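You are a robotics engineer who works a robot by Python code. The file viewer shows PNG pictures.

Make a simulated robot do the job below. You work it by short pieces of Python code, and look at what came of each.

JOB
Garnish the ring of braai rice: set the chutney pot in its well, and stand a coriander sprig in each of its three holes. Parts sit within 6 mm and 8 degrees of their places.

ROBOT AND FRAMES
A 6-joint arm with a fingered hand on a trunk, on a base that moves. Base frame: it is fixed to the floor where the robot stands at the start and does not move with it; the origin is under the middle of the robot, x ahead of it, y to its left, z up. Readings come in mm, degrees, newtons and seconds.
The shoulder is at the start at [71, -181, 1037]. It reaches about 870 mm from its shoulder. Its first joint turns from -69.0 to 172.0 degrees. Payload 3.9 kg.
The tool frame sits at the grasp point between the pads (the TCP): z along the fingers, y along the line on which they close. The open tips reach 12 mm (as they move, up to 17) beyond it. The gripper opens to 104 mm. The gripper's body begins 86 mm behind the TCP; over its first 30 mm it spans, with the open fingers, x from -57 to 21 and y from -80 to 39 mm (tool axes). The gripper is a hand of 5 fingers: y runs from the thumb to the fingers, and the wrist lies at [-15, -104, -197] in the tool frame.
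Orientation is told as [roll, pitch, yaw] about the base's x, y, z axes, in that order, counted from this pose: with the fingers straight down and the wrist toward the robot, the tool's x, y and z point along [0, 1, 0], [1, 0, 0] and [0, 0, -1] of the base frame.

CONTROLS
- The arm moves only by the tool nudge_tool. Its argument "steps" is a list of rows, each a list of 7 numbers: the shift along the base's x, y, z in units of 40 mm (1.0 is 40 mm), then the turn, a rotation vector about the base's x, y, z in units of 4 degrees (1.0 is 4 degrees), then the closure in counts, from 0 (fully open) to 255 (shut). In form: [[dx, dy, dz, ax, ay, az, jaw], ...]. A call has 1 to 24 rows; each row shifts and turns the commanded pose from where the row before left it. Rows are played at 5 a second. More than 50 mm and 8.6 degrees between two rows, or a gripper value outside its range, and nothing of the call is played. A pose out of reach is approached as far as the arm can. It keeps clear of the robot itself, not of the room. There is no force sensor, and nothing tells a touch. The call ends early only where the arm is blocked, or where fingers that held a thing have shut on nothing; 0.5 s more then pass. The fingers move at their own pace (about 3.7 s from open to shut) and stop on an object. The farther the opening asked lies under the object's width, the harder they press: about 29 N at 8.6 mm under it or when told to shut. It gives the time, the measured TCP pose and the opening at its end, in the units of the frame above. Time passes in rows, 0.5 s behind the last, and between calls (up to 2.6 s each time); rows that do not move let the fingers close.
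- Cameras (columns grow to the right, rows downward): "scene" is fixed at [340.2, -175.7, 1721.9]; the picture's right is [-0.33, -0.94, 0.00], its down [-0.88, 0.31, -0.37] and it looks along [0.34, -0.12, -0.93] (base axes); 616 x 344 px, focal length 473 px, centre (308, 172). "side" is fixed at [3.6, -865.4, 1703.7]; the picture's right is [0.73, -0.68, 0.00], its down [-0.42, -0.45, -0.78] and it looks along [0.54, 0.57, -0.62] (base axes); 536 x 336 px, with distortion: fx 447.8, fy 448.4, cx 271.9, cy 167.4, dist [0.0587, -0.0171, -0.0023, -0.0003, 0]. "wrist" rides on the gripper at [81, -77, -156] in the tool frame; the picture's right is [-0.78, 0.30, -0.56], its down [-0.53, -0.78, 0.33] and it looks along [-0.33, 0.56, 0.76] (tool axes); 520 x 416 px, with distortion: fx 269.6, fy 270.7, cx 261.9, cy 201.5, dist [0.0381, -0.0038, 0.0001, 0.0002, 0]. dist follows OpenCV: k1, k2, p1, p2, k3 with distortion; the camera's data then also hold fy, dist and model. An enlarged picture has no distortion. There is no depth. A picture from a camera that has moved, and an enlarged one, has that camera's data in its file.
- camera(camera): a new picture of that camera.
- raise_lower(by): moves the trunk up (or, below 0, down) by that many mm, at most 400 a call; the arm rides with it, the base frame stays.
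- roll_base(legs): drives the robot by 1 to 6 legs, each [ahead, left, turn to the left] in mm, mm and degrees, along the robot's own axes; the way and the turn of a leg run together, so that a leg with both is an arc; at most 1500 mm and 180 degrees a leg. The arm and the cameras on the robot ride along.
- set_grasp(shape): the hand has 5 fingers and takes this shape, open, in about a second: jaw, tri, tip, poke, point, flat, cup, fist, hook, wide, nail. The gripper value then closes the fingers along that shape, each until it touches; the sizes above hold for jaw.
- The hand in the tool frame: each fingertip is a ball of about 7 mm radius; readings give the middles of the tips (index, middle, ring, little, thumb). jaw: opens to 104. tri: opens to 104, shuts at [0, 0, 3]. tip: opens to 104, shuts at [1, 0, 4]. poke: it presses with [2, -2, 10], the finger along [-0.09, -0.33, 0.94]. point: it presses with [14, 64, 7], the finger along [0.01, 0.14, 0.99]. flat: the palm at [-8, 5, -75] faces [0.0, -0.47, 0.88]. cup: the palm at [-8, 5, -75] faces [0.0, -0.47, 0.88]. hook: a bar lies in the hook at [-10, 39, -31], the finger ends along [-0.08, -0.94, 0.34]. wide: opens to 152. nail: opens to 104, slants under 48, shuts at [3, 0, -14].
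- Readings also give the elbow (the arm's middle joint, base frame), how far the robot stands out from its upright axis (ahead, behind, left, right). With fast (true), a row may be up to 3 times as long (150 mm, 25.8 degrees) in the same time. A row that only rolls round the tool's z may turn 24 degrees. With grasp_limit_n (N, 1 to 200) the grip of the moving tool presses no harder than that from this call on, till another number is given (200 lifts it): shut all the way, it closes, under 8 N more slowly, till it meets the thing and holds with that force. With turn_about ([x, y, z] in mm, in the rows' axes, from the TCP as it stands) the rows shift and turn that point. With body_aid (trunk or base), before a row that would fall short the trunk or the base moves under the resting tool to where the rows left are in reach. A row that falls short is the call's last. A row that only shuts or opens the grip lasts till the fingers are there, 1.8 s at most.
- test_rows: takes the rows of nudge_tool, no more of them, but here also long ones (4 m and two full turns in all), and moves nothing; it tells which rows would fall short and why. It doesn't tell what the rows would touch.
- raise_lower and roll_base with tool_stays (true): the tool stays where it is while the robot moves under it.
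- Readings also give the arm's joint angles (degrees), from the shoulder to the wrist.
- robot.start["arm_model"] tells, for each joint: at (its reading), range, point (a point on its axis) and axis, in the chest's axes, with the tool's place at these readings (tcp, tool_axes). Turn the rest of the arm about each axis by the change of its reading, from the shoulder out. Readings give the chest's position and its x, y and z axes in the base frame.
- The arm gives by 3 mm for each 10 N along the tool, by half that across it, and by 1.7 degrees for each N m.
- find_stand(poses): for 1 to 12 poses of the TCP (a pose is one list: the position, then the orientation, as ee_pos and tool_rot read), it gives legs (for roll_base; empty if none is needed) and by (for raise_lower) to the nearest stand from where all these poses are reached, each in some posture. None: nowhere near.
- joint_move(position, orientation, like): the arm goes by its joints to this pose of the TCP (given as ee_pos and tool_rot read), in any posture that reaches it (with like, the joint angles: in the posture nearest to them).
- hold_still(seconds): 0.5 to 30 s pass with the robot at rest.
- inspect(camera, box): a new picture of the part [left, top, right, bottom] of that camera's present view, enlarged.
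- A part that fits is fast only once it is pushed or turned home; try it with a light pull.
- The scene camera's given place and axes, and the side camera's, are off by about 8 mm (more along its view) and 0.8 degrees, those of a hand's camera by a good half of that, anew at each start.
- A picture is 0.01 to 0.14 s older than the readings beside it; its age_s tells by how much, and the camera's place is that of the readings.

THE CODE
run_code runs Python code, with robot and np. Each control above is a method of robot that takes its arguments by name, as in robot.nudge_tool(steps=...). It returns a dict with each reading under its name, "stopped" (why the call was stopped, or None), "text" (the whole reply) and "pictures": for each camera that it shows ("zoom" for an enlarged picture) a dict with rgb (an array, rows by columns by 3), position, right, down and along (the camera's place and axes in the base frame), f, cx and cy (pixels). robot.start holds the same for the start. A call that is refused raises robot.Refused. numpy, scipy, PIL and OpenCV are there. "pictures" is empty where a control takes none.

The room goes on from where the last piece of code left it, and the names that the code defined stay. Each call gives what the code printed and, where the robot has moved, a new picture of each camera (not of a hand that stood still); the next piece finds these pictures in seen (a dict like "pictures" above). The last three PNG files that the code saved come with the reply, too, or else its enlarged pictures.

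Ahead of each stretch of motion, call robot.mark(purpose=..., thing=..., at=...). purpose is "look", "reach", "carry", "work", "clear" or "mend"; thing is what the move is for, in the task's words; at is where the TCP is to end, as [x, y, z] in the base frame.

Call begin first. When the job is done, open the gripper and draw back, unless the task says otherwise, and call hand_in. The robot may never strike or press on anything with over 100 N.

Request:
begin()

```text
The code runs in /workdir/runs/start0.
clock: 0.0
ee_pos: [327.1, -369.9, 1120.3]
tool_rot: [0.0, -0.1, 0.0]
opening: 103.9
shape: jaw
fingertips: [[5.9, 57.9, 2.7], [-11.5, 59.4, 3.4], [-28.7, 59.0, -0.7], [-42.5, 56.8, -19.8], [0.0, -59.1, 1.6]]
joint angles: [67.5, 110.7, 0.0, 129.9, 116.4, -90.5, 36.8]
elbow: [-7.9, -491.0, 1132.8]
trunk travel left (down, up): [-156.0, 301.0]
robot x, y, heading: [0.7, 0.5, 0.0]
stands out: [402.0, 284.0, 284.0, 574.0]
chest position: [34.2, -3.8, 1045.2]
chest axes: [[0.972, 0.0009, -0.2348], [0.0, 1.0, 0.0037], [0.2348, -0.0036, 0.972]]
at 0 s; pictures: scene, wrist, side
```

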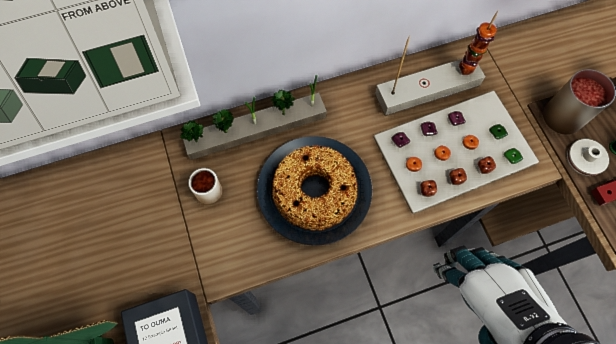

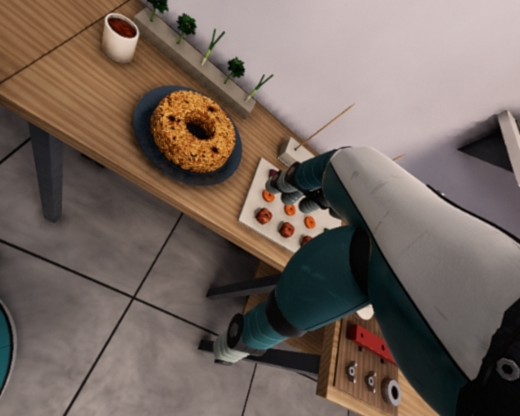

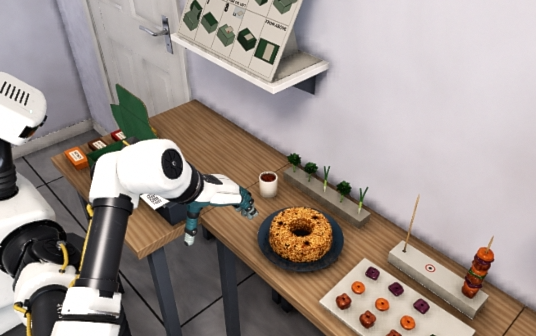

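```python
import cv2, json
from PIL import Image
print(robot.start.keys())
print(robot.start['arm_model'])
for k,v in robot.start['pictures'].items():
    print(k,{a:(b if a!='rgb' else b.shape) for a,b in v.items()})
r=robot.inspect(camera='scene',box=[170,60,380,250])
z1=r['pictures']['zoom']
print({a:(b if a!='rgb' else b.shape) for a,b in z1.items()})
r=robot.inspect(camera='side',box=[245,140,385,280])
z2=r['pictures']['zoom']
print({a:(b if a!='rgb' else b.shape) for a,b in z2.items()})
r=robot.inspect(camera='wrist',box=[90,0,290,200])
z3=r['pictures']['zoom']
print({a:(b if a!='rgb' else b.shape) for a,b in z3.items()})
```

```text
dict_keys(['stopped', 'text', 'clock', 'ee_pos', 'tool_rot', 'opening', 'shape', 'fingertips', 'joint angles', 'elbow', 'trunk travel left (down, up)', 'robot x, y, heading', 'stands out', 'chest position', 'chest axes', 'pictures', 'arm_model'])
{'at': [67.52, 110.68, 0.0, 129.89, 116.43, -90.49, 36.79], 'range': [[-66.0, 170.0], [-23.0, 147.0], [0.0, 0.0], [2.0, 144.0], [-164.0, 164.0], [-115.0, 115.0], [-172.0, 172.0]], 'point': [[38.8, -107.8, 1.3], [38.7, -177.5, 1.5], [6.2, -270.3, 15.2], [-58.2, -486.7, 74.9], [-9.6, -449.7, 155.9], [117.4, -375.0, 312.7], [159.9, -375.3, 277.7]], 'axis': [[-0.0009, -1.0, 0.0036], [-0.3817, -0.003, -0.9243], [0.0, 0.0, 0.0], [-0.8645, 0.3551, 0.3558], [0.5027, 0.6018, 0.6206], [0.3791, -0.7986, 0.4674], [0.7726, -0.0048, -0.6349]], 'slides': [False, False, False, False, False, False, False], 'tcp': [265.3, -361.2, 145.4], 'tool_axes': [[0.0014, 1.0, -0.0059], [0.972, 0.0, 0.2349], [0.2349, -0.0061, -0.972]]}
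scene {'position': array([ 340.2, -175.7, 1721.9]), 'right': array([-0.333 , -0.9429,  0.    ]), 'down': array([-0.8777,  0.31  , -0.3655]), 'along': array([ 0.3446, -0.1217, -0.9308]), 'f': 472.6, 'cx': 308.0, 'cy': 172.0, 'age_s': 0.048, 'rgb': (344, 616, 3)}
wrist {'position': array([ 247.9, -287.9, 1276.4]), 'right': array([ 0.2973, -0.7768,  0.5551]), 'down': array([-0.7781, -0.5341, -0.3307]), 'along': array([ 0.5533, -0.3336, -0.7633]), 'f': 269.6, 'cx': 261.9, 'cy': 201.5, 'fy': 270.7, 'dist': array([ 0.0381, -0.0038,  0.0001,  0.0002,  0.    ]), 'model': 'radial', 'age_s': 0.041, 'rgb': (416, 520, 3)}
side {'position': array([   3.6, -865.4, 1703.7]), 'right': array([ 0.7291, -0.6844,  0.    ]), 'down': array([-0.4241, -0.4519, -0.7848]), 'along': array([ 0.5371,  0.5722, -0.6197]), 'f': 447.8, 'cx': 271.9, 'cy': 167.4, 'fy': 448.4, 'dist': array([ 0.0587, -0.0171, -0.0023, -0.0003,  0.    ]), 'model': 'radial', 'age_s': 0.042, 'rgb': (336, 536, 3)}
{'position': array([ 340.2, -175.7, 1721.9]), 'right': array([-0.333 , -0.9429,  0.    ]), 'down': array([-0.8777,  0.31  , -0.3655]), 'along': array([ 0.3446, -0.1217, -0.9308]), 'f': 855.6, 'cx': 367.7, 'cy': 202.8, 'age_s': 0.048, 'rgb': (344, 616, 3)}
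{'position': array([   3.6, -865.4, 1703.7]), 'right': array([ 0.7291, -0.6844,  0.    ]), 'down': array([-0.4241, -0.4519, -0.7848]), 'along': array([ 0.5371,  0.5722, -0.6197]), 'f': 1065.0, 'cx': 165.9, 'cy': 64.8, 'age_s': 0.042, 'rgb': (332, 536, 3)}
{'position': array([ 247.9, -287.9, 1276.4]), 'right': array([ 0.2973, -0.7768,  0.5551]), 'down': array([-0.7781, -0.5341, -0.3307]), 'along': array([ 0.5533, -0.3336, -0.7633]), 'f': 575.8, 'cx': 410.9, 'cy': 420.3, 'age_s': 0.041, 'rgb': (417, 520, 3)}
at 0 s; pictures: 002_zoom.png, 003_zoom.png, 004_zoom.png
```

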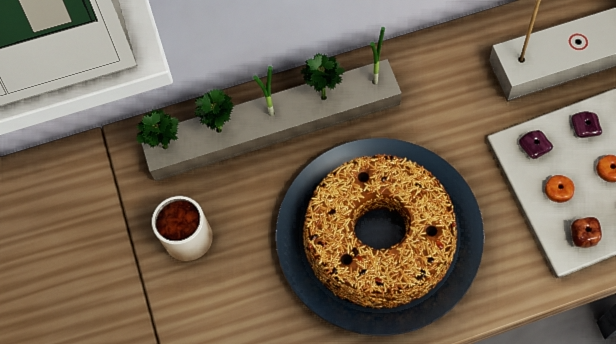

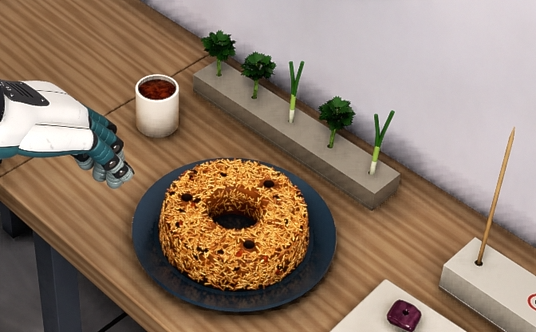

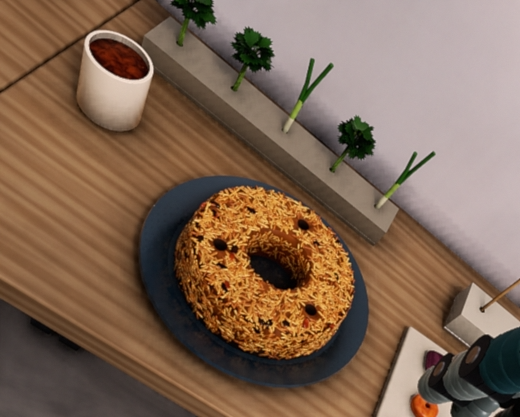

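```python
Z={}
def zoom(name,cam,cx,cy,w=None):
    dims={'scene':(616,344),'side':(536,336),'wrist':(520,416)}[cam]
    if w is None: w=dims[0]/6
    h=w*dims[1]/dims[0]
    l=int(round(cx-w/2)); t=int(round(cy-h/2))
    l=max(0,min(l,dims[0]-int(round(w)))); t=max(0,min(t,dims[1]-int(round(h))))
    r=robot.inspect(camera=cam,box=[l,t,l+int(round(w)),t+int(round(h))])
    Z[name]=r['pictures']['zoom']
    return Z[name]
def save(name,p=None,s=2,fn=None):
    p=Z[name] if p is None else p
    im=cv2.resize(p['rgb'],None,fx=s,fy=s,interpolation=cv2.INTER_CUBIC)
    Image.fromarray(im).save((fn or name)+'.png')
zoom('sc_ring','scene',315,187,170); save('sc_ring')
zoom('si_ring','side',301,236,110); save('si_ring')
zoom('wr_ring','wrist',190,134,135); save('wr_ring')
```

```text
at 0 s; pictures: sc_ring.png, si_ring.png, wr_ring.png
```

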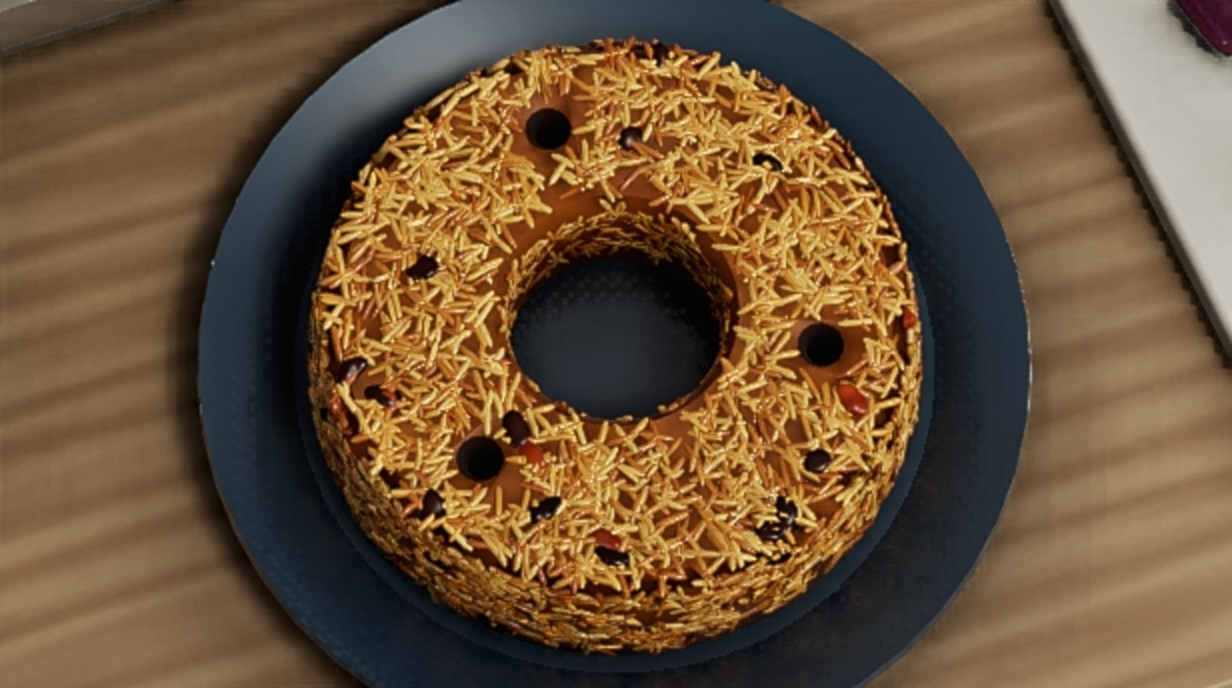

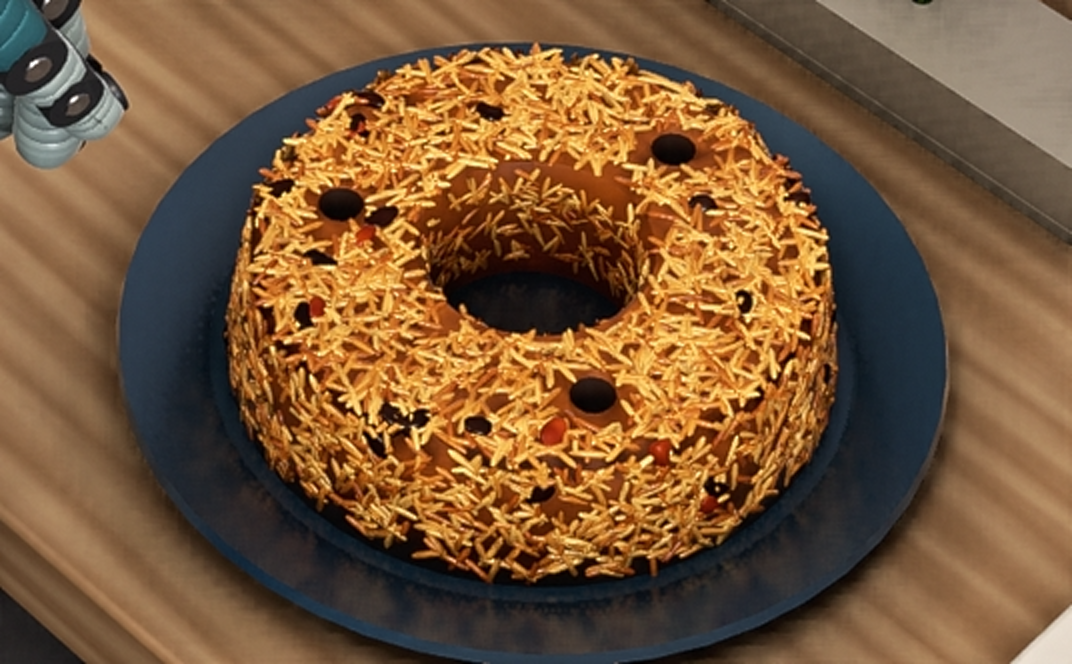

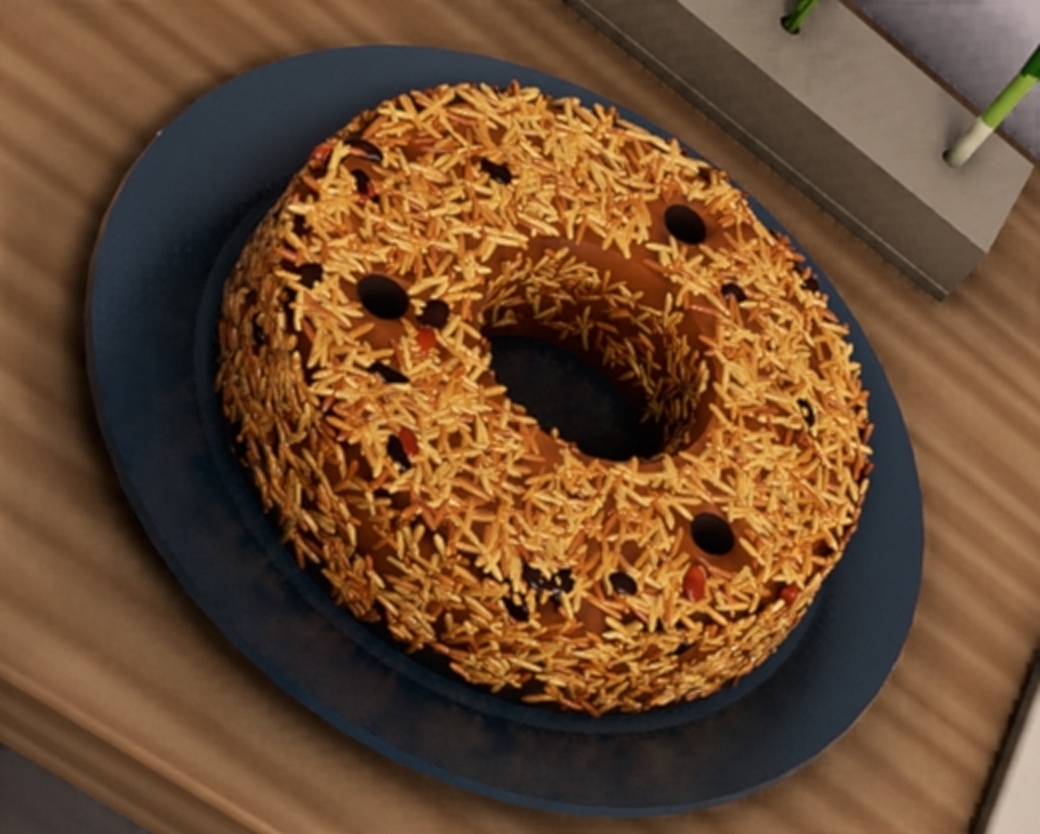

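```python
zoom('sc_pot','scene',208,165,170); save('sc_pot')
zoom('si_pot','side',288,175,95); save('si_pot')
zoom('wr_pot','wrist',148,40,105); save('wr_pot')
```

```text
at 0 s; pictures: sc_pot.png, si_pot.png, wr_pot.png
```

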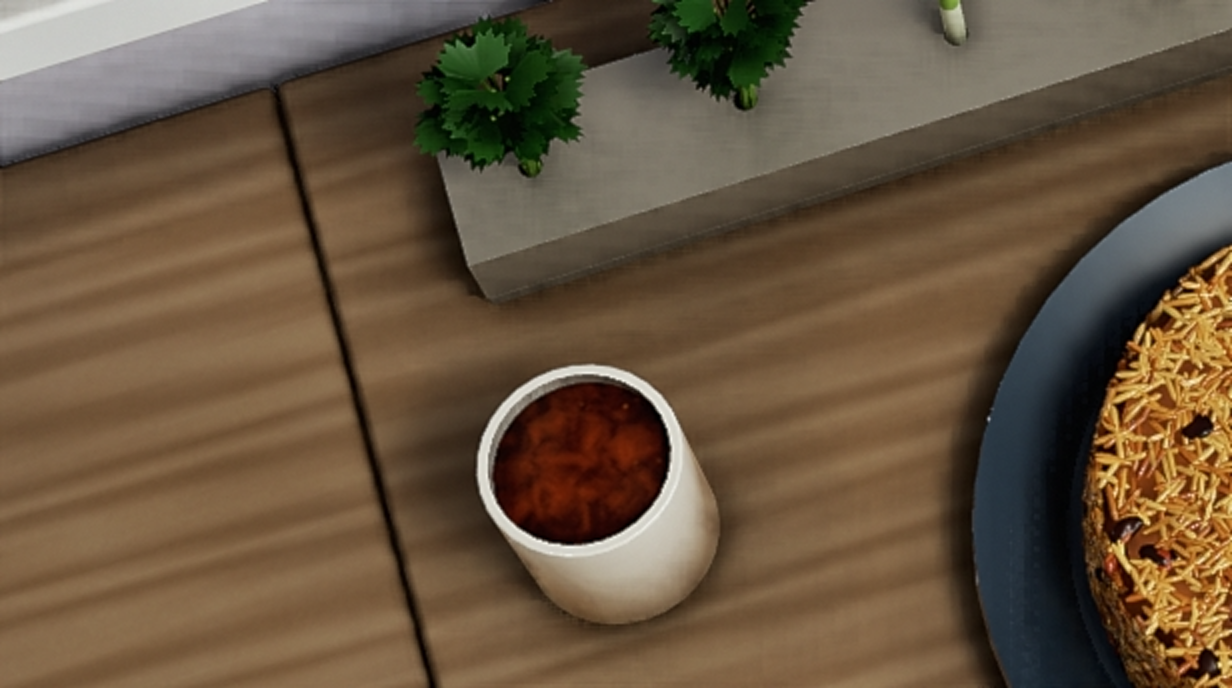

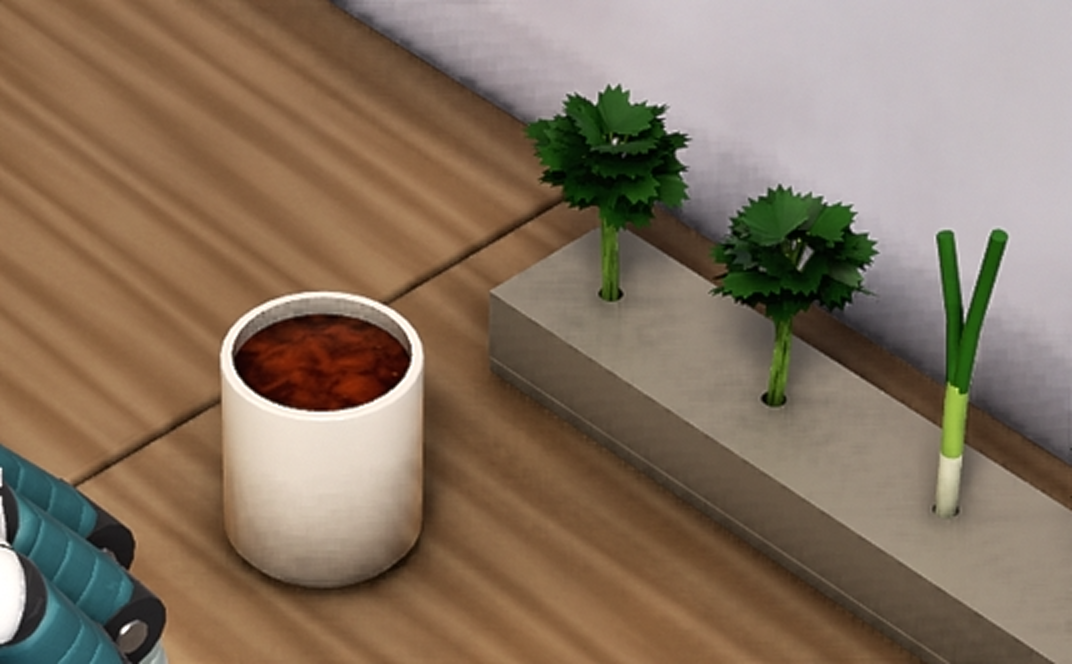

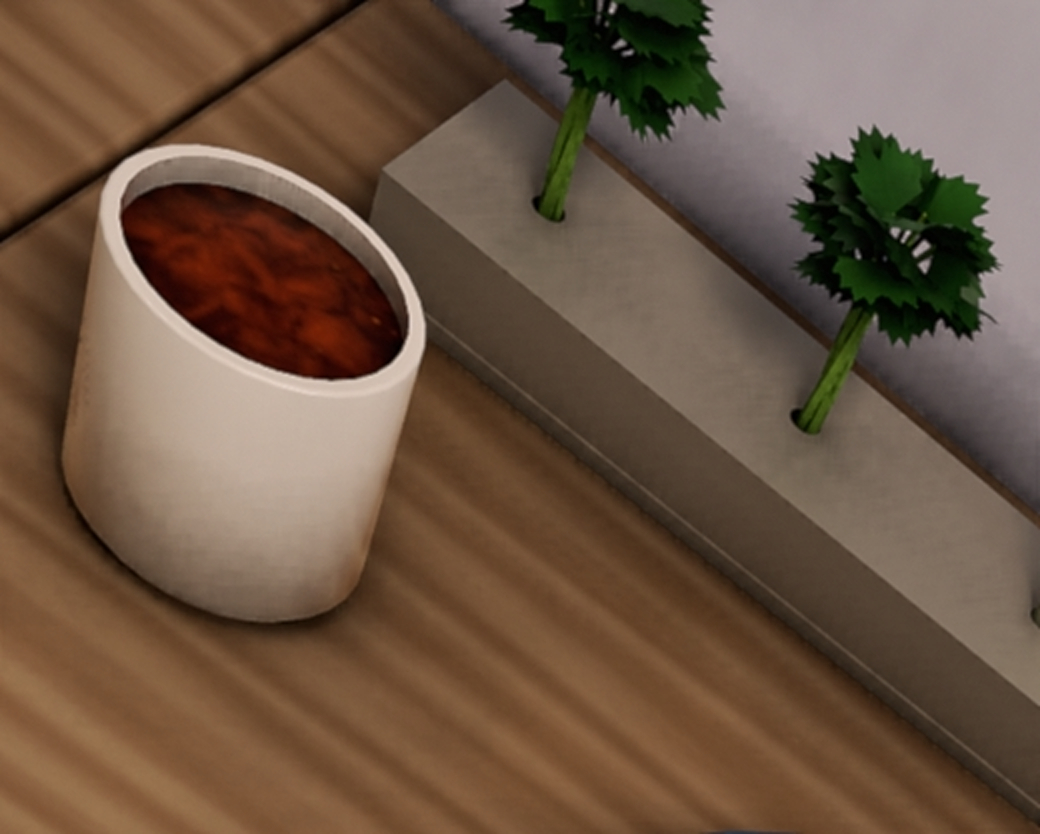

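```python
zoom('sc_r','scene',280,107,130); save('sc_r')
zoom('si_r','side',345,197,105); save('si_r')
zoom('wr_r','wrist',235,73,115); save('wr_r')
```

```text
at 0 s; pictures: sc_r.png, si_r.png, wr_r.png
```

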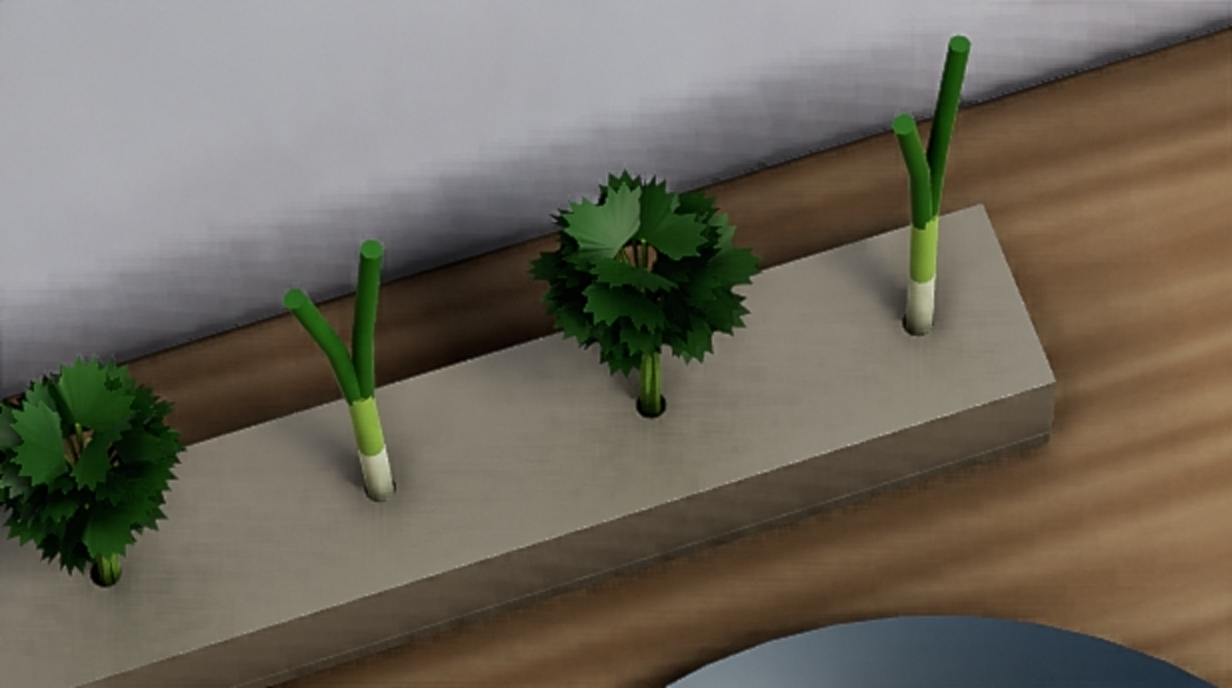

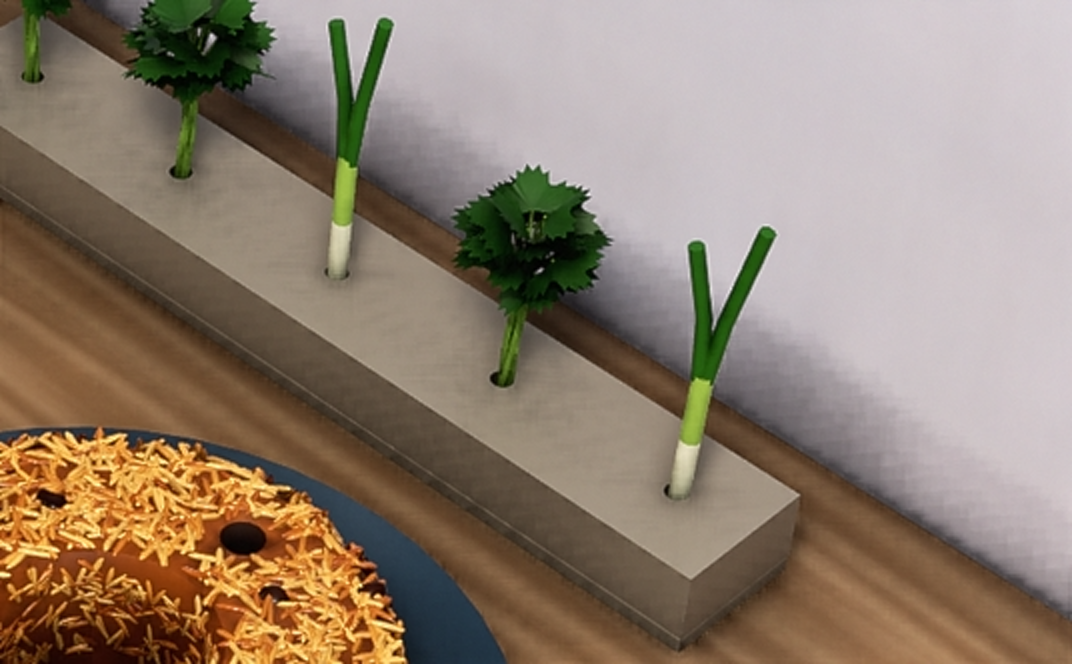

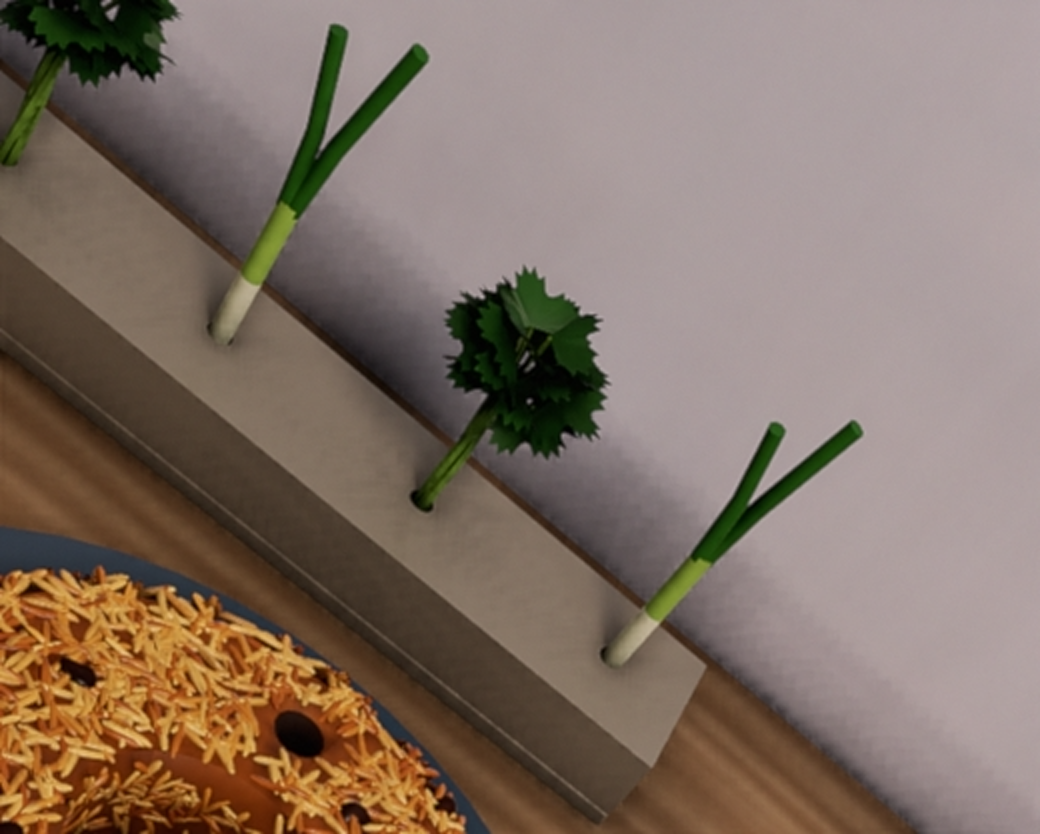

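```python
zoom('sc_t','scene',455,140,270); save('sc_t')
zoom('si_t','side',405,276,190); save('si_t')
zoom('wr_t','wrist',300,180,200); save('wr_t')
```

```text
at 0 s; pictures: sc_t.png, si_t.png, wr_t.png
```

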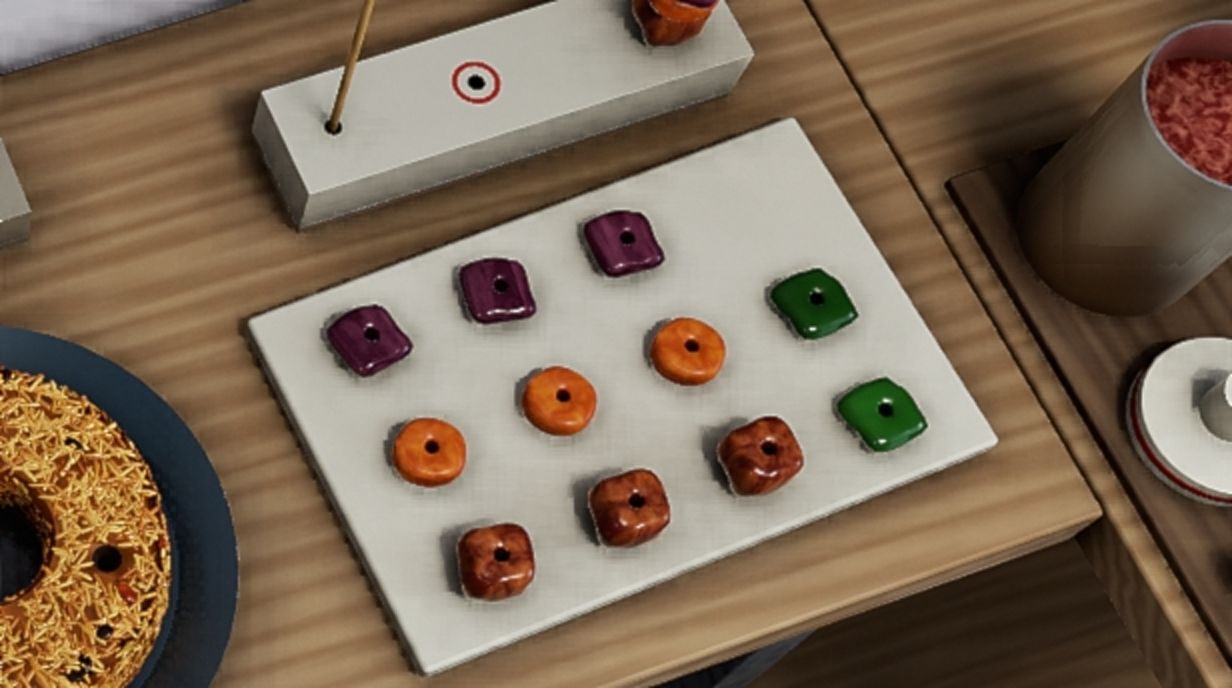

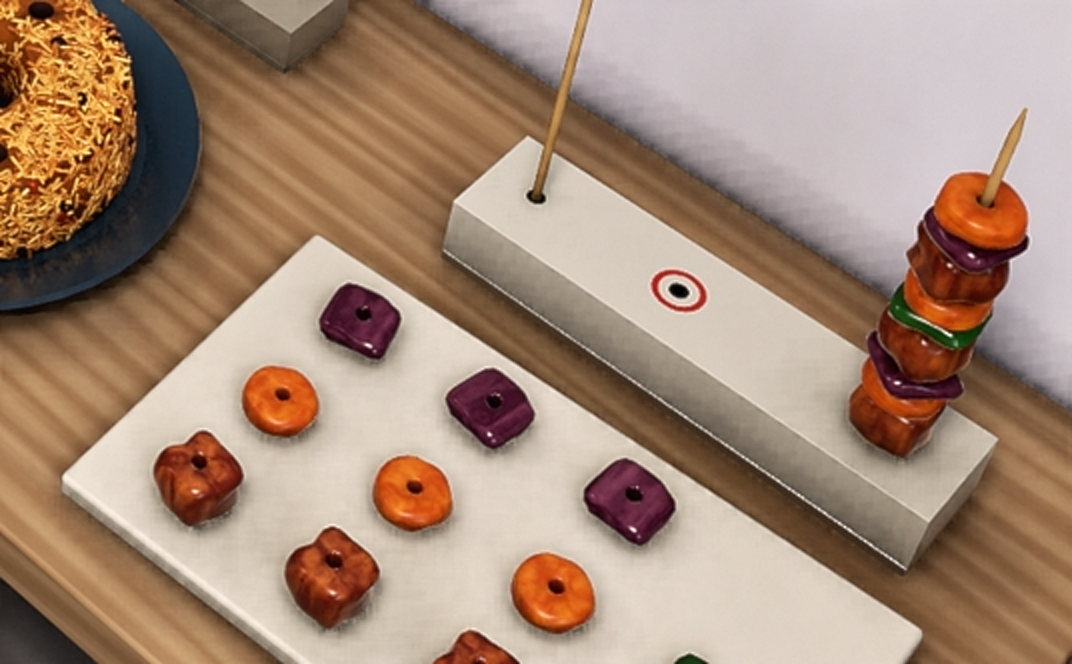

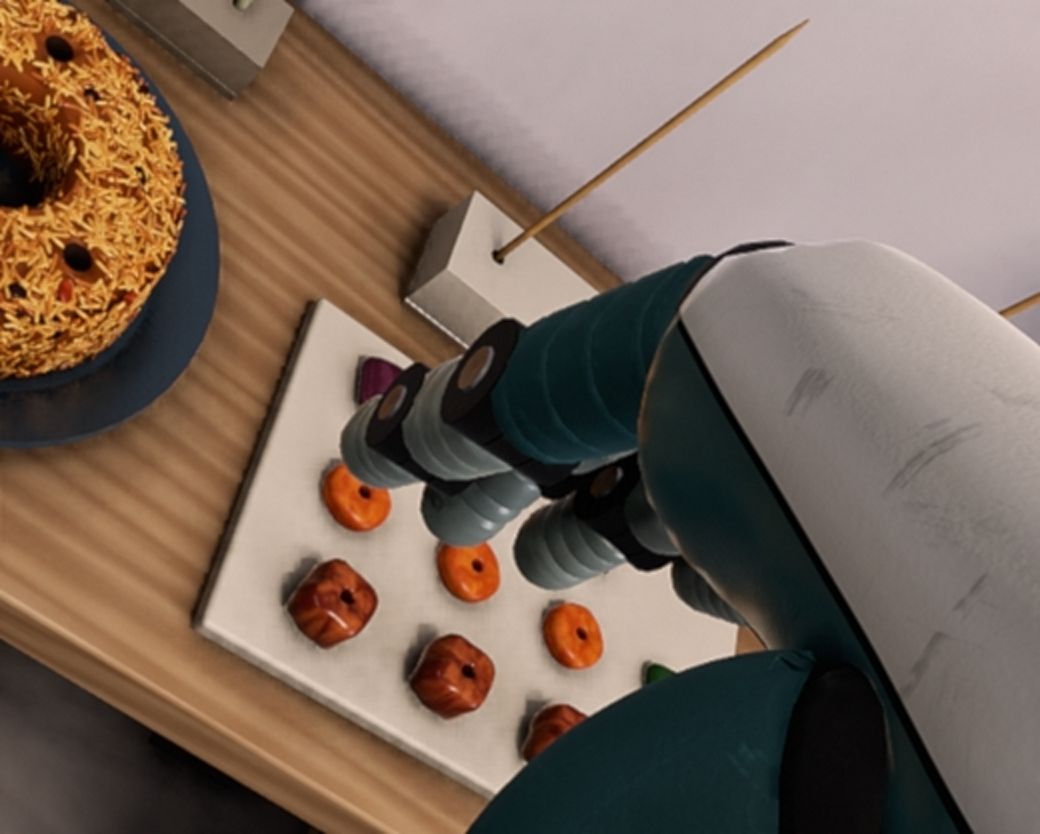

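```python
zoom('sc_h','scene',490,290,180); save('sc_h')
zoom('si_h','side',220,212,120); save('si_h')
zoom('wr_h','wrist',250,330,130); save('wr_h')
```

```text
at 0 s; pictures: sc_h.png, si_h.png, wr_h.png
```

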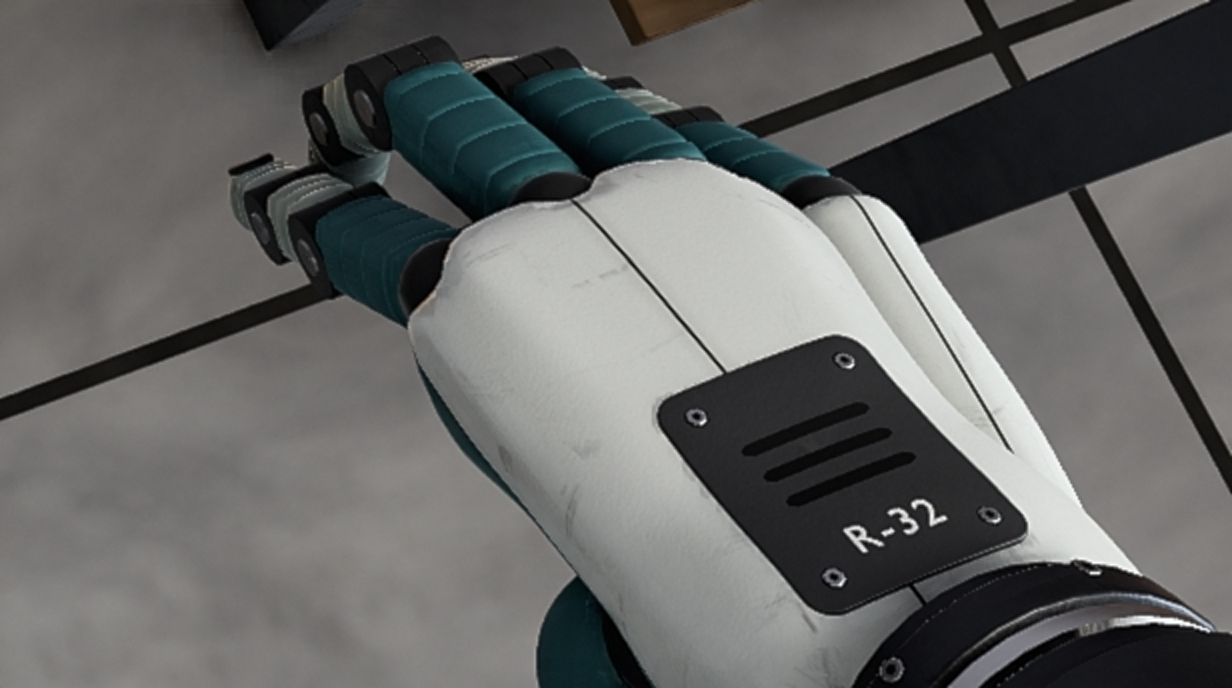

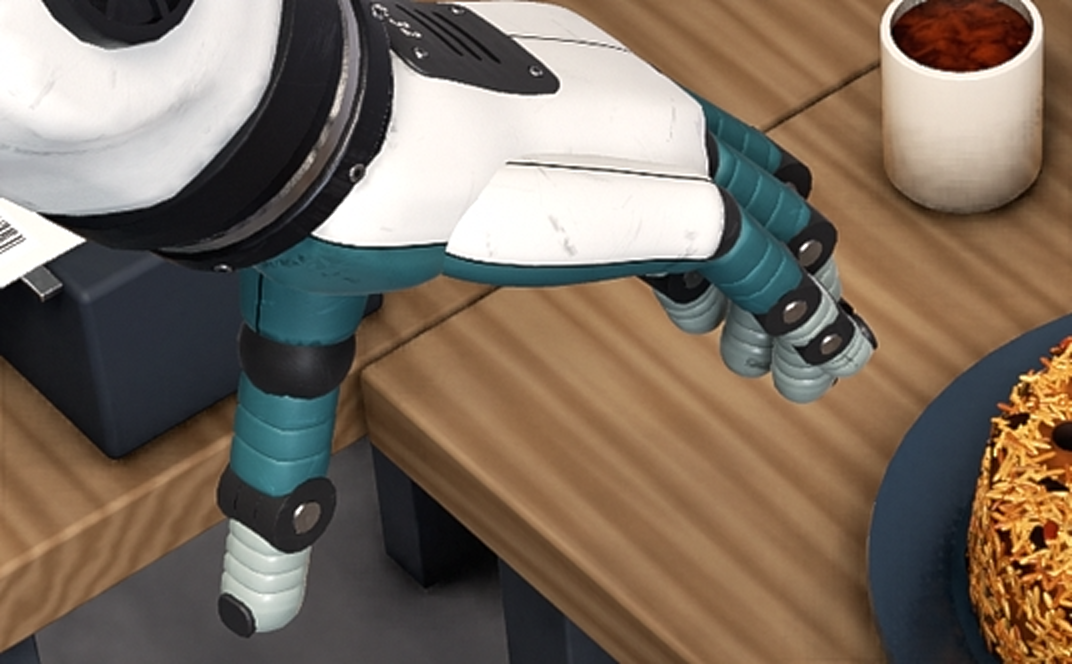

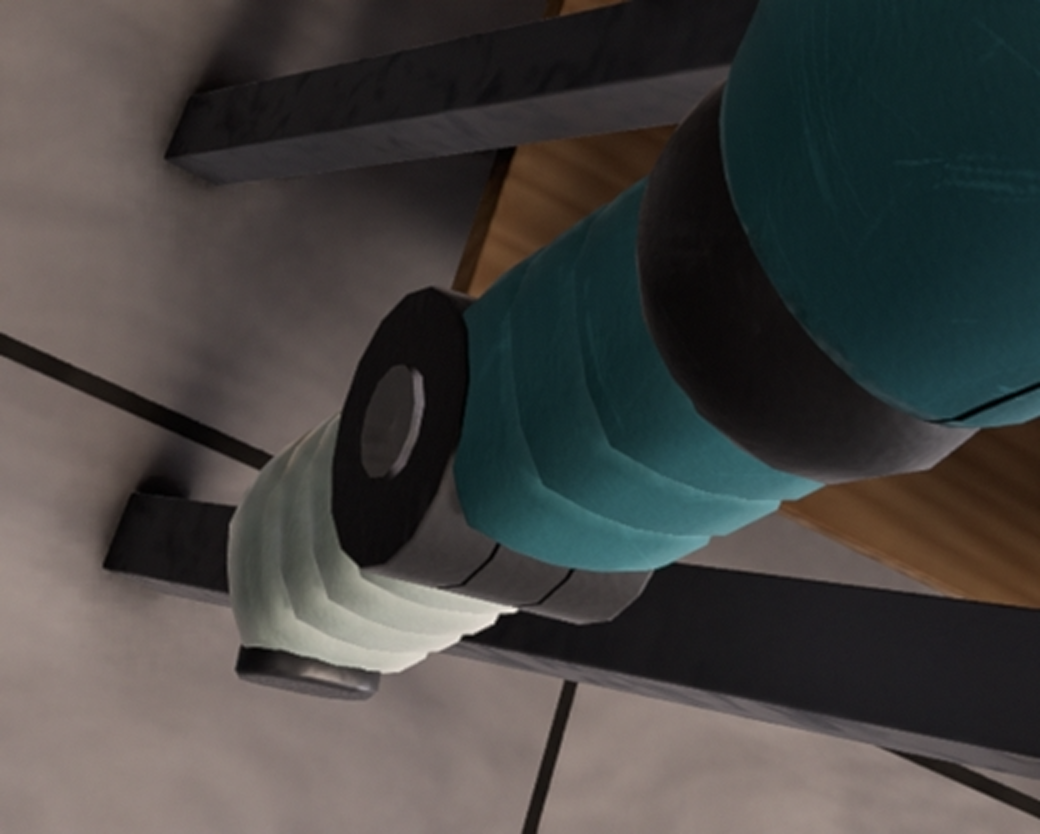

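```python
from scipy.spatial.transform import Rotation as Rot
from scipy.optimize import least_squares
np.set_printoptions(precision=2,suppress=True,linewidth=150)
R0=np.array([[0,1,0],[1,0,0],[0,0,-1]],float).T
def Rtool(rpy): return Rot.from_euler('xyz',rpy,degrees=True).as_matrix()@R0
def rpy_of(R): return Rot.from_matrix(R@R0.T).as_euler('xyz',degrees=True)
state=dict(robot.start)
for n in Z:
    Z[n]['cam']={'sc':'scene','si':'side','wr':'wrist'}[n[:2]]
    Z[n]['ee']=np.array(state['ee_pos']); Z[n]['Rt']=Rtool(state['tool_rot']); Z[n]['tips']=np.array(state['fingertips']); Z[n]['pose']=0
POSE=[0]
_zoom=zoom
def zoom(name,cam,cx,cy,w=None):
    p=_zoom(name,cam,cx,cy,w); p['cam']=cam
    p['ee']=np.array(state['ee_pos']); p['Rt']=Rtool(state['tool_rot']); p['tips']=np.array(state['fingertips']); p['pose']=POSE[0]
    return p
OBS=[]
def ob(pt,**kw):
    for k,v in kw.items(): OBS.append((pt,k,np.array(v,float)/2))
ob('HA',sc_ring=(548,129),si_ring=(673,149.5),wr_ring=(685,224))
ob('HB',sc_ring=(481,459),si_ring=(341,204),wr_ring=(382.5,297))
ob('HC',sc_ring=(821,345),si_ring=(593,395),wr_ring=(712,534))
ob('R1',sc_pot=(530,166),si_pot=(611,294),wr_pot=(549,209))
ob('R2',sc_pot=(746,99),si_pot=(774,399),wr_pot=(807,421),sc_r=(106,573))
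ob('R3',sc_r=(380,488),si_r=(337,273),wr_r=(222,334))
ob('R4',sc_r=(651,405),si_r=(502,379),wr_r=(423,501))
ob('R5',sc_r=(918,323),si_r=(677,491),wr_r=(613,657))
ob('Knl',sc_pot=(470,266),si_pot=(490,291),wr_pot=(383,169))
ob('Knr',sc_r=(1055,381),si_r=(692,579),wr_r=(651,767))
ob('Kfr',sc_r=(983,204),si_r=(800,494),wr_r=(707,666))
ob('Kb',sc_r=(1050,440),si_r=(681,650),wr_r=(601,824))
ob('O1a',sc_r=(294,298),si_r=(337,22),wr_r=(338,31))
ob('O1b',sc_r=(372,247),si_r=(385,22),wr_r=(419,53))
ob('O2a',sc_r=(904,124),si_r=(696,245),wr_r=(777,429))
ob('O2b',sc_r=(960,44),si_r=(767,232),wr_r=(855,428))
ob('S1',sc_t=(333,128),si_t=(536,197),wr_t=(498,257))
ob('S2',sc_t=(476,82),si_t=(679,290))
ob('Sfl',sc_t=(262,92),si_t=(528,136),wr_t=(476,191))
ob('Snl',sc_t=(309,195),si_t=(454,202),wr_t=(447,268))
ob('Snr',sc_t=(753,53),si_t=(929,521))
ob('P1',sc_t=(372,334),si_t=(364,314))
ob('P2',sc_t=(501,286),si_t=(493,401))
ob('P3',sc_t=(627,238),si_t=(634,494))
ob('A1',sc_t=(432,447),si_t=(282,395),wr_t=(365,493))
ob('A2',sc_t=(563,396),si_t=(414,487),wr_t=(477,566))
ob('A3',sc_t=(692,346),si_t=(556,586),wr_t=(582,633))
ob('M1',sc_t=(502,554),si_t=(199,462),wr_t=(347,597))
ob('M2',sc_t=(637,501),si_t=(334,560),wr_t=(469,672))
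ob('M3',sc_t=(769,448),si_t=(0,0)); OBS.pop(); OBS.pop()
# hand-fixed points
ob('h_s1',sc_h=(845,360),si_h=(537,71))
ob('h_s2',sc_h=(989,515),si_h=(421,54))
ob('h_s3',sc_h=(696,417),si_h=(457,9))
CAL={c:np.zeros(6) for c in ('scene','side','wrist')}
def campose(p,cal=None):
    cal=CAL if cal is None else cal
    R=np.array([p['right'],p['down'],p['along']]).T
    u,s,vt=np.linalg.svd(R); R=u@vt
    d=cal[p['cam']]
    return p['position']+R@d[:3], R@Rot.from_rotvec(np.radians(d[3:])).as_matrix()
def proj(p,X,cal=None):
    c,R=campose(p,cal); q=(np.asarray(X,float)-c)@R
    x=q[...,0]/q[...,2]; y=q[...,1]/q[...,2]
    if 'dist' in p:
        k1,k2,p1,p2,k3=p['dist']; r2=x*x+y*y; g=1+k1*r2+k2*r2*r2+k3*r2**3
        x,y=x*g+2*p1*x*y+p2*(r2+2*x*x), y*g+p1*(r2+2*y*y)+2*p2*x*y
    return np.stack([p['cx']+p['f']*x,p['cy']+p.get('fy',p['f'])*y],-1)
def ray(p,uv,cal=None):
    c,R=campose(p,cal); uv=np.asarray(uv,float)
    d=np.stack([(uv[...,0]-p['cx'])/p['f'],(uv[...,1]-p['cy'])/p.get('fy',p['f']),np.ones(uv.shape[:-1])],-1)@R.T
    return c,d/np.linalg.norm(d,axis=-1,keepdims=True)
def tri(lst):
    A=np.zeros((3,3));b=np.zeros(3)
    for n,uv in lst:
        c,d=ray(Z[n],uv); M=np.eye(3)-np.outer(d,d); A+=M; b+=M@c
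    return np.linalg.solve(A,b)
def tri2(**kw):
    X=tri([(k,np.array(v)/2) for k,v in kw.items()])
    res=[]
    for k,v in kw.items():
        c,d=ray(Z[k],np.array(v)/2); res.append(np.linalg.norm(np.cross(X-c,d)))
    return X,np.array(res)
def onz(n,uv,z):
    c,d=ray(Z[n],np.array(uv)/2); return c+d*((z-c[2])/d[...,2])[...,None]
for n in ['si_h','wr_h','wr_t','sc_h']:
    p=Z[n]; print(n,2*proj(p,p['ee']+p['tips']@p['Rt'].T))
names=sorted(set(o[0] for o in OBS))
for n in names:
    l=[(o[1],o[2]) for o in OBS if o[0]==n]
    print(n,*tri2(**{k:v*2 for k,v in l}))
```

```text
si_h [[692.04 273.73]
 [749.97 313.65]
 [800.95 341.81]
 [834.18 313.98]
 [256.81 561.91]]
wr_h [[ 729.75 -731.43]
 [ 854.4  -648.38]
 [ 996.99 -571.71]
 [1219.31 -542.87]
 [ 370.36  496.77]]
wr_t [[ 398.49  442.05]
 [ 479.7   496.16]
 [ 572.6   546.11]
 [ 717.44  564.9 ]
 [ 164.34 1242.24]]
sc_h [[247.63 196.55]
 [327.66 158.56]
 [418.03 125.88]
 [523.7   91.72]
 [566.32 821.73]]
A1 [ 625.89 -513.65  795.54] [3.13 1.81 2.43]
A2 [ 628.6  -581.77  796.45] [3.27 1.9  2.22]
A3 [ 631.37 -649.85  797.61] [3.3  2.1  2.17]
HA [ 704.15 -295.92  822.24] [3.23 2.3  4.23]
HB [ 617.79 -245.87  822.14] [3.19 1.77 4.55]
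HC [ 617.24 -345.93  822.76] [3.14 1.42 3.7 ]
Kb [ 802.38 -379.45  771.31] [3.   2.29 3.71]
Kfr [ 851.88 -379.54  800.8 ] [3.4  2.88 3.83]
Knl [803.99 -65.43 798.7 ] [2.91 3.64 5.91]
Knr [ 802.23 -379.35  800.11] [3.34 2.54 3.89]
M1 [ 563.55 -516.61  809.25] [3.36 1.45 2.58]
M2 [ 565.95 -584.84  810.78] [3.02 1.36 2.07]
O1a [ 828.49 -213.56  891.71] [3.18 3.59 4.94]
O1b [ 828.1  -231.74  902.32] [3.59 3.62 4.89]
O2a [ 824.36 -349.46  893.41] [3.42 3.45 4.13]
O2b [ 833.46 -365.31  902.8 ] [3.57 3.54 4.15]
P1 [ 687.13 -512.16  796.97] [2.12 2.12]
P2 [ 689.12 -579.81  798.23] [2.44 2.44]
P3 [ 692.32 -647.81  798.6 ] [2.4 2.4]
R1 [829.78 -90.25 798.04] [2.86 3.61 5.56]
R2 [ 828.33 -157.7   800.12] [2.23 3.52 5.78 1.96]
R3 [ 828.51 -222.65  799.34] [2.92 3.23 4.6 ]
R4 [ 827.78 -288.53  799.98] [3.06 3.02 4.28]
R5 [ 826.97 -354.45  801.  ] [3.04 2.95 3.98]
S1 [ 789.84 -530.77  812.37] [3.32 2.7  2.96]
S2 [ 787.44 -607.31  815.36] [2.83 2.83]
Sfl [ 820.11 -506.19  811.76] [3.45 2.82 2.98]
Snl [ 760.39 -505.99  811.17] [3.14 2.58 2.92]
Snr [ 756.66 -741.64  816.02] [3.15 3.15]
h_s1 [ 324.63 -401.21 1232.73] [0.44 0.44]
h_s2 [ 299.8  -401.49 1251.1 ] [0.24 0.24]
h_s3 [ 324.77 -376.59 1232.63] [0.31 0.31]
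at 0 s; pictures: none, as the robot has not moved
```

```python
TIPOBS=[('si_h',0,(696,305)),('si_h',1,(747,349)),('si_h',2,(803,375)),('si_h',3,(842,349)),('si_h',4,(263,598)),
        ('wr_t',0,(375,449)),('wr_t',1,(455,510)),('wr_t',2,(548,553))]
LEVEL=[['HA','HB','HC'],['R1','R2','R3','R4','R5','Knl','Knr','Kfr'],['S1','S2','Sfl','Snl','Snr'],['P1','P2','P3'],['A1','A2','A3'],['M1','M2']]
PT={}
def bundle(verbose=True,tipsig=1.5):
    global CAL
    names=sorted(set(o[0] for o in OBS))
    names=[n for n in names if sum(o[0]==n for o in OBS)>=2]
    X0=[]
    for n in names:
        if n in PT: X0.append(PT[n]); continue
        l=[(o[1],o[2]) for o in OBS if o[0]==n]
        if n.startswith('h_'):
            p=Z[l[0][0]]; l=[a for a in l if Z[a[0]]['pose']==p['pose']]
            X0.append((tri(l)-p['ee'])@p['Rt'])
        else: X0.append(tri(l))
    cams=['scene','side','wrist']
    poses=sorted(set(Z[o[1]]['pose'] for o in OBS))
    x0=np.concatenate([CAL[c] for c in cams]+X0+[np.zeros(6*len(poses))])
    N=len(names)
    def unpack(x):
        return {c:x[6*i:6*i+6] for i,c in enumerate(cams)},{n:x[18+3*i:21+3*i] for i,n in enumerate(names)},{k:x[18+3*N+6*i:24+3*N+6*i] for i,k in enumerate(poses)}
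    def f(x,det=False):
        cal,P,D=unpack(x); r=[]; dd=[]
        DR={k:Rot.from_rotvec(np.radians(D[k][3:])).as_matrix() for k in D}
        for n,k,uv in OBS:
            if n not in P: continue
            p=Z[k]; X=P[n]; d_=D[p['pose']]; dR=DR[p['pose']]
            if n.startswith('h_'):
                X=p['ee']+p['Rt']@X if p['cam']=='wrist' else p['ee']+d_[:3]+dR@p['Rt']@X
            elif p['cam']=='wrist':
                X=p['ee']+dR.T@(X-p['ee']-d_[:3])
            dist=np.linalg.norm(X-p['position'])
            e=(proj(p,X,cal)-uv)/p['f']*dist
            r+=list(e/0.35); dd.append((n,k,e))
        for k,i,uv in TIPOBS:
            p=Z[k]; X=p['ee']+p['Rt']@p['tips'][i]
            e=(proj(p,X,cal)-np.array(uv)/2)/p['f']*np.linalg.norm(X-p['position'])
            r+=list(e/tipsig); dd.append(('tip%d'%i,k,e))
        for g in LEVEL:
            z=np.array([P[n][2] for n in g if n in P]); r+=list((z-z.mean())/0.3)
        for c in cams:
            s=0.55 if c=='wrist' else 1
            r+=list(cal[c]/(np.array([5,5,9,.5,.5,.5])*s))
        for k in D: r+=list(D[k]/np.array([.4,.4,.4,.08,.08,.08]))
        return dd if det else np.array(r)
    s=least_squares(f,x0,loss='soft_l1',f_scale=2)
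    cal,P,D=unpack(s.x); CAL.update(cal); PT.update(P)
    cov=np.linalg.inv(s.jac.T@s.jac); sd=np.sqrt(np.diag(cov))
    if verbose:
        print('cost',s.cost)
        for i,c in enumerate(cams): print(c,cal[c],sd[6*i:6*i+6])
        for i,n in enumerate(names):
            if verbose==2 or n[0] in 'HRKhp': print(n,P[n],sd[18+3*i:21+3*i])
        for k in D: print('pose',k,D[k])
        for n,k,e in f(s.x,True):
            if np.linalg.norm(e)>0.8: print('res',n,k,e)
    return D
D=bundle(2)
```

```text
cost 19.226659022712827
scene [-2.81 -0.31  5.7  -0.04  0.1   0.1 ] [2.42 2.21 4.24 0.17 0.16 0.19]
side [ 1.75 -3.7  -2.51  0.24 -0.17  0.01] [2.6  2.29 5.8  0.15 0.18 0.17]
wrist [ 3.8  -1.38  3.83  0.05  0.11  0.08] [0.97 0.98 1.86 0.18 0.15 0.17]
A1 [ 623.32 -510.47  806.5 ] [2.51 1.58 2.92]
A2 [ 626.39 -577.85  806.53] [2.58 1.9  2.93]
A3 [ 629.58 -645.41  806.64] [2.67 2.28 2.94]
HA [ 699.35 -296.22  835.01] [2.95 1.63 2.71]
HB [ 614.4  -246.92  835.05] [2.4  1.63 2.68]
HC [ 614.06 -345.22  835.  ] [2.35 1.31 2.68]
Kb [ 796.22 -378.52  784.54] [3.68 1.79 3.29]
Kfr [ 845.04 -378.7   813.4 ] [3.99 1.91 3.12]
Knl [796.82 -70.22 813.47] [3.86 2.96 3.13]
Knr [ 795.8  -378.42  813.21] [3.63 1.77 3.1 ]
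M1 [ 561.95 -513.3   819.8 ] [2.12 1.48 2.76]
M2 [ 564.87 -580.89  819.98] [2.2  1.81 2.77]
O1a [ 821.77 -215.44  903.41] [3.77 2.19 2.58]
O1b [ 821.54 -233.25  913.6 ] [3.75 2.11 2.52]
O2a [ 818.35 -349.03  904.08] [3.66 1.81 2.54]
O2b [ 827.48 -364.64  913.13] [3.72 1.82 2.51]
P1 [ 685.39 -507.76  805.84] [2.91 1.71 3.01]
P2 [ 687.86 -575.    805.91] [2.97 2.   3.01]
P3 [ 691.2  -642.66  805.81] [3.05 2.36 3.02]
R1 [821.72 -94.89 813.31] [4.01 2.85 3.14]
R2 [ 821.45 -159.84  813.45] [3.93 2.49 3.13]
R3 [ 821.16 -224.57  813.4 ] [3.88 2.2  3.12]
R4 [ 820.82 -289.2   813.41] [3.84 1.98 3.12]
R5 [ 820.62 -353.95  813.5 ] [3.81 1.86 3.11]
S1 [ 785.12 -527.73  822.9 ] [3.56 2.01 3.  ]
S2 [ 785.26 -602.43  822.98] [3.62 2.33 3.01]
Sfl [ 814.64 -503.48  822.82] [3.77 2.   3.02]
Snl [ 755.51 -503.12  822.61] [3.34 1.85 2.99]
Snr [ 755.09 -736.1   822.74] [3.55 3.01 3.02]
h_s1 [ -25.93    0.59 -116.09] [0.95 1.01 1.4 ]
h_s2 [ -26.01  -23.93 -134.22] [1.   1.07 1.47]
h_s3 [  -1.48    0.66 -116.38] [0.97 1.02 1.41]
pose 0 [ 0.06 -0.04  0.02  0.   -0.   -0.01]
res tip1 si_h [ 1.6  -0.44]
res tip3 si_h [-0.8  -0.21]
at 0 s; pictures: none, as the robot has not moved
```

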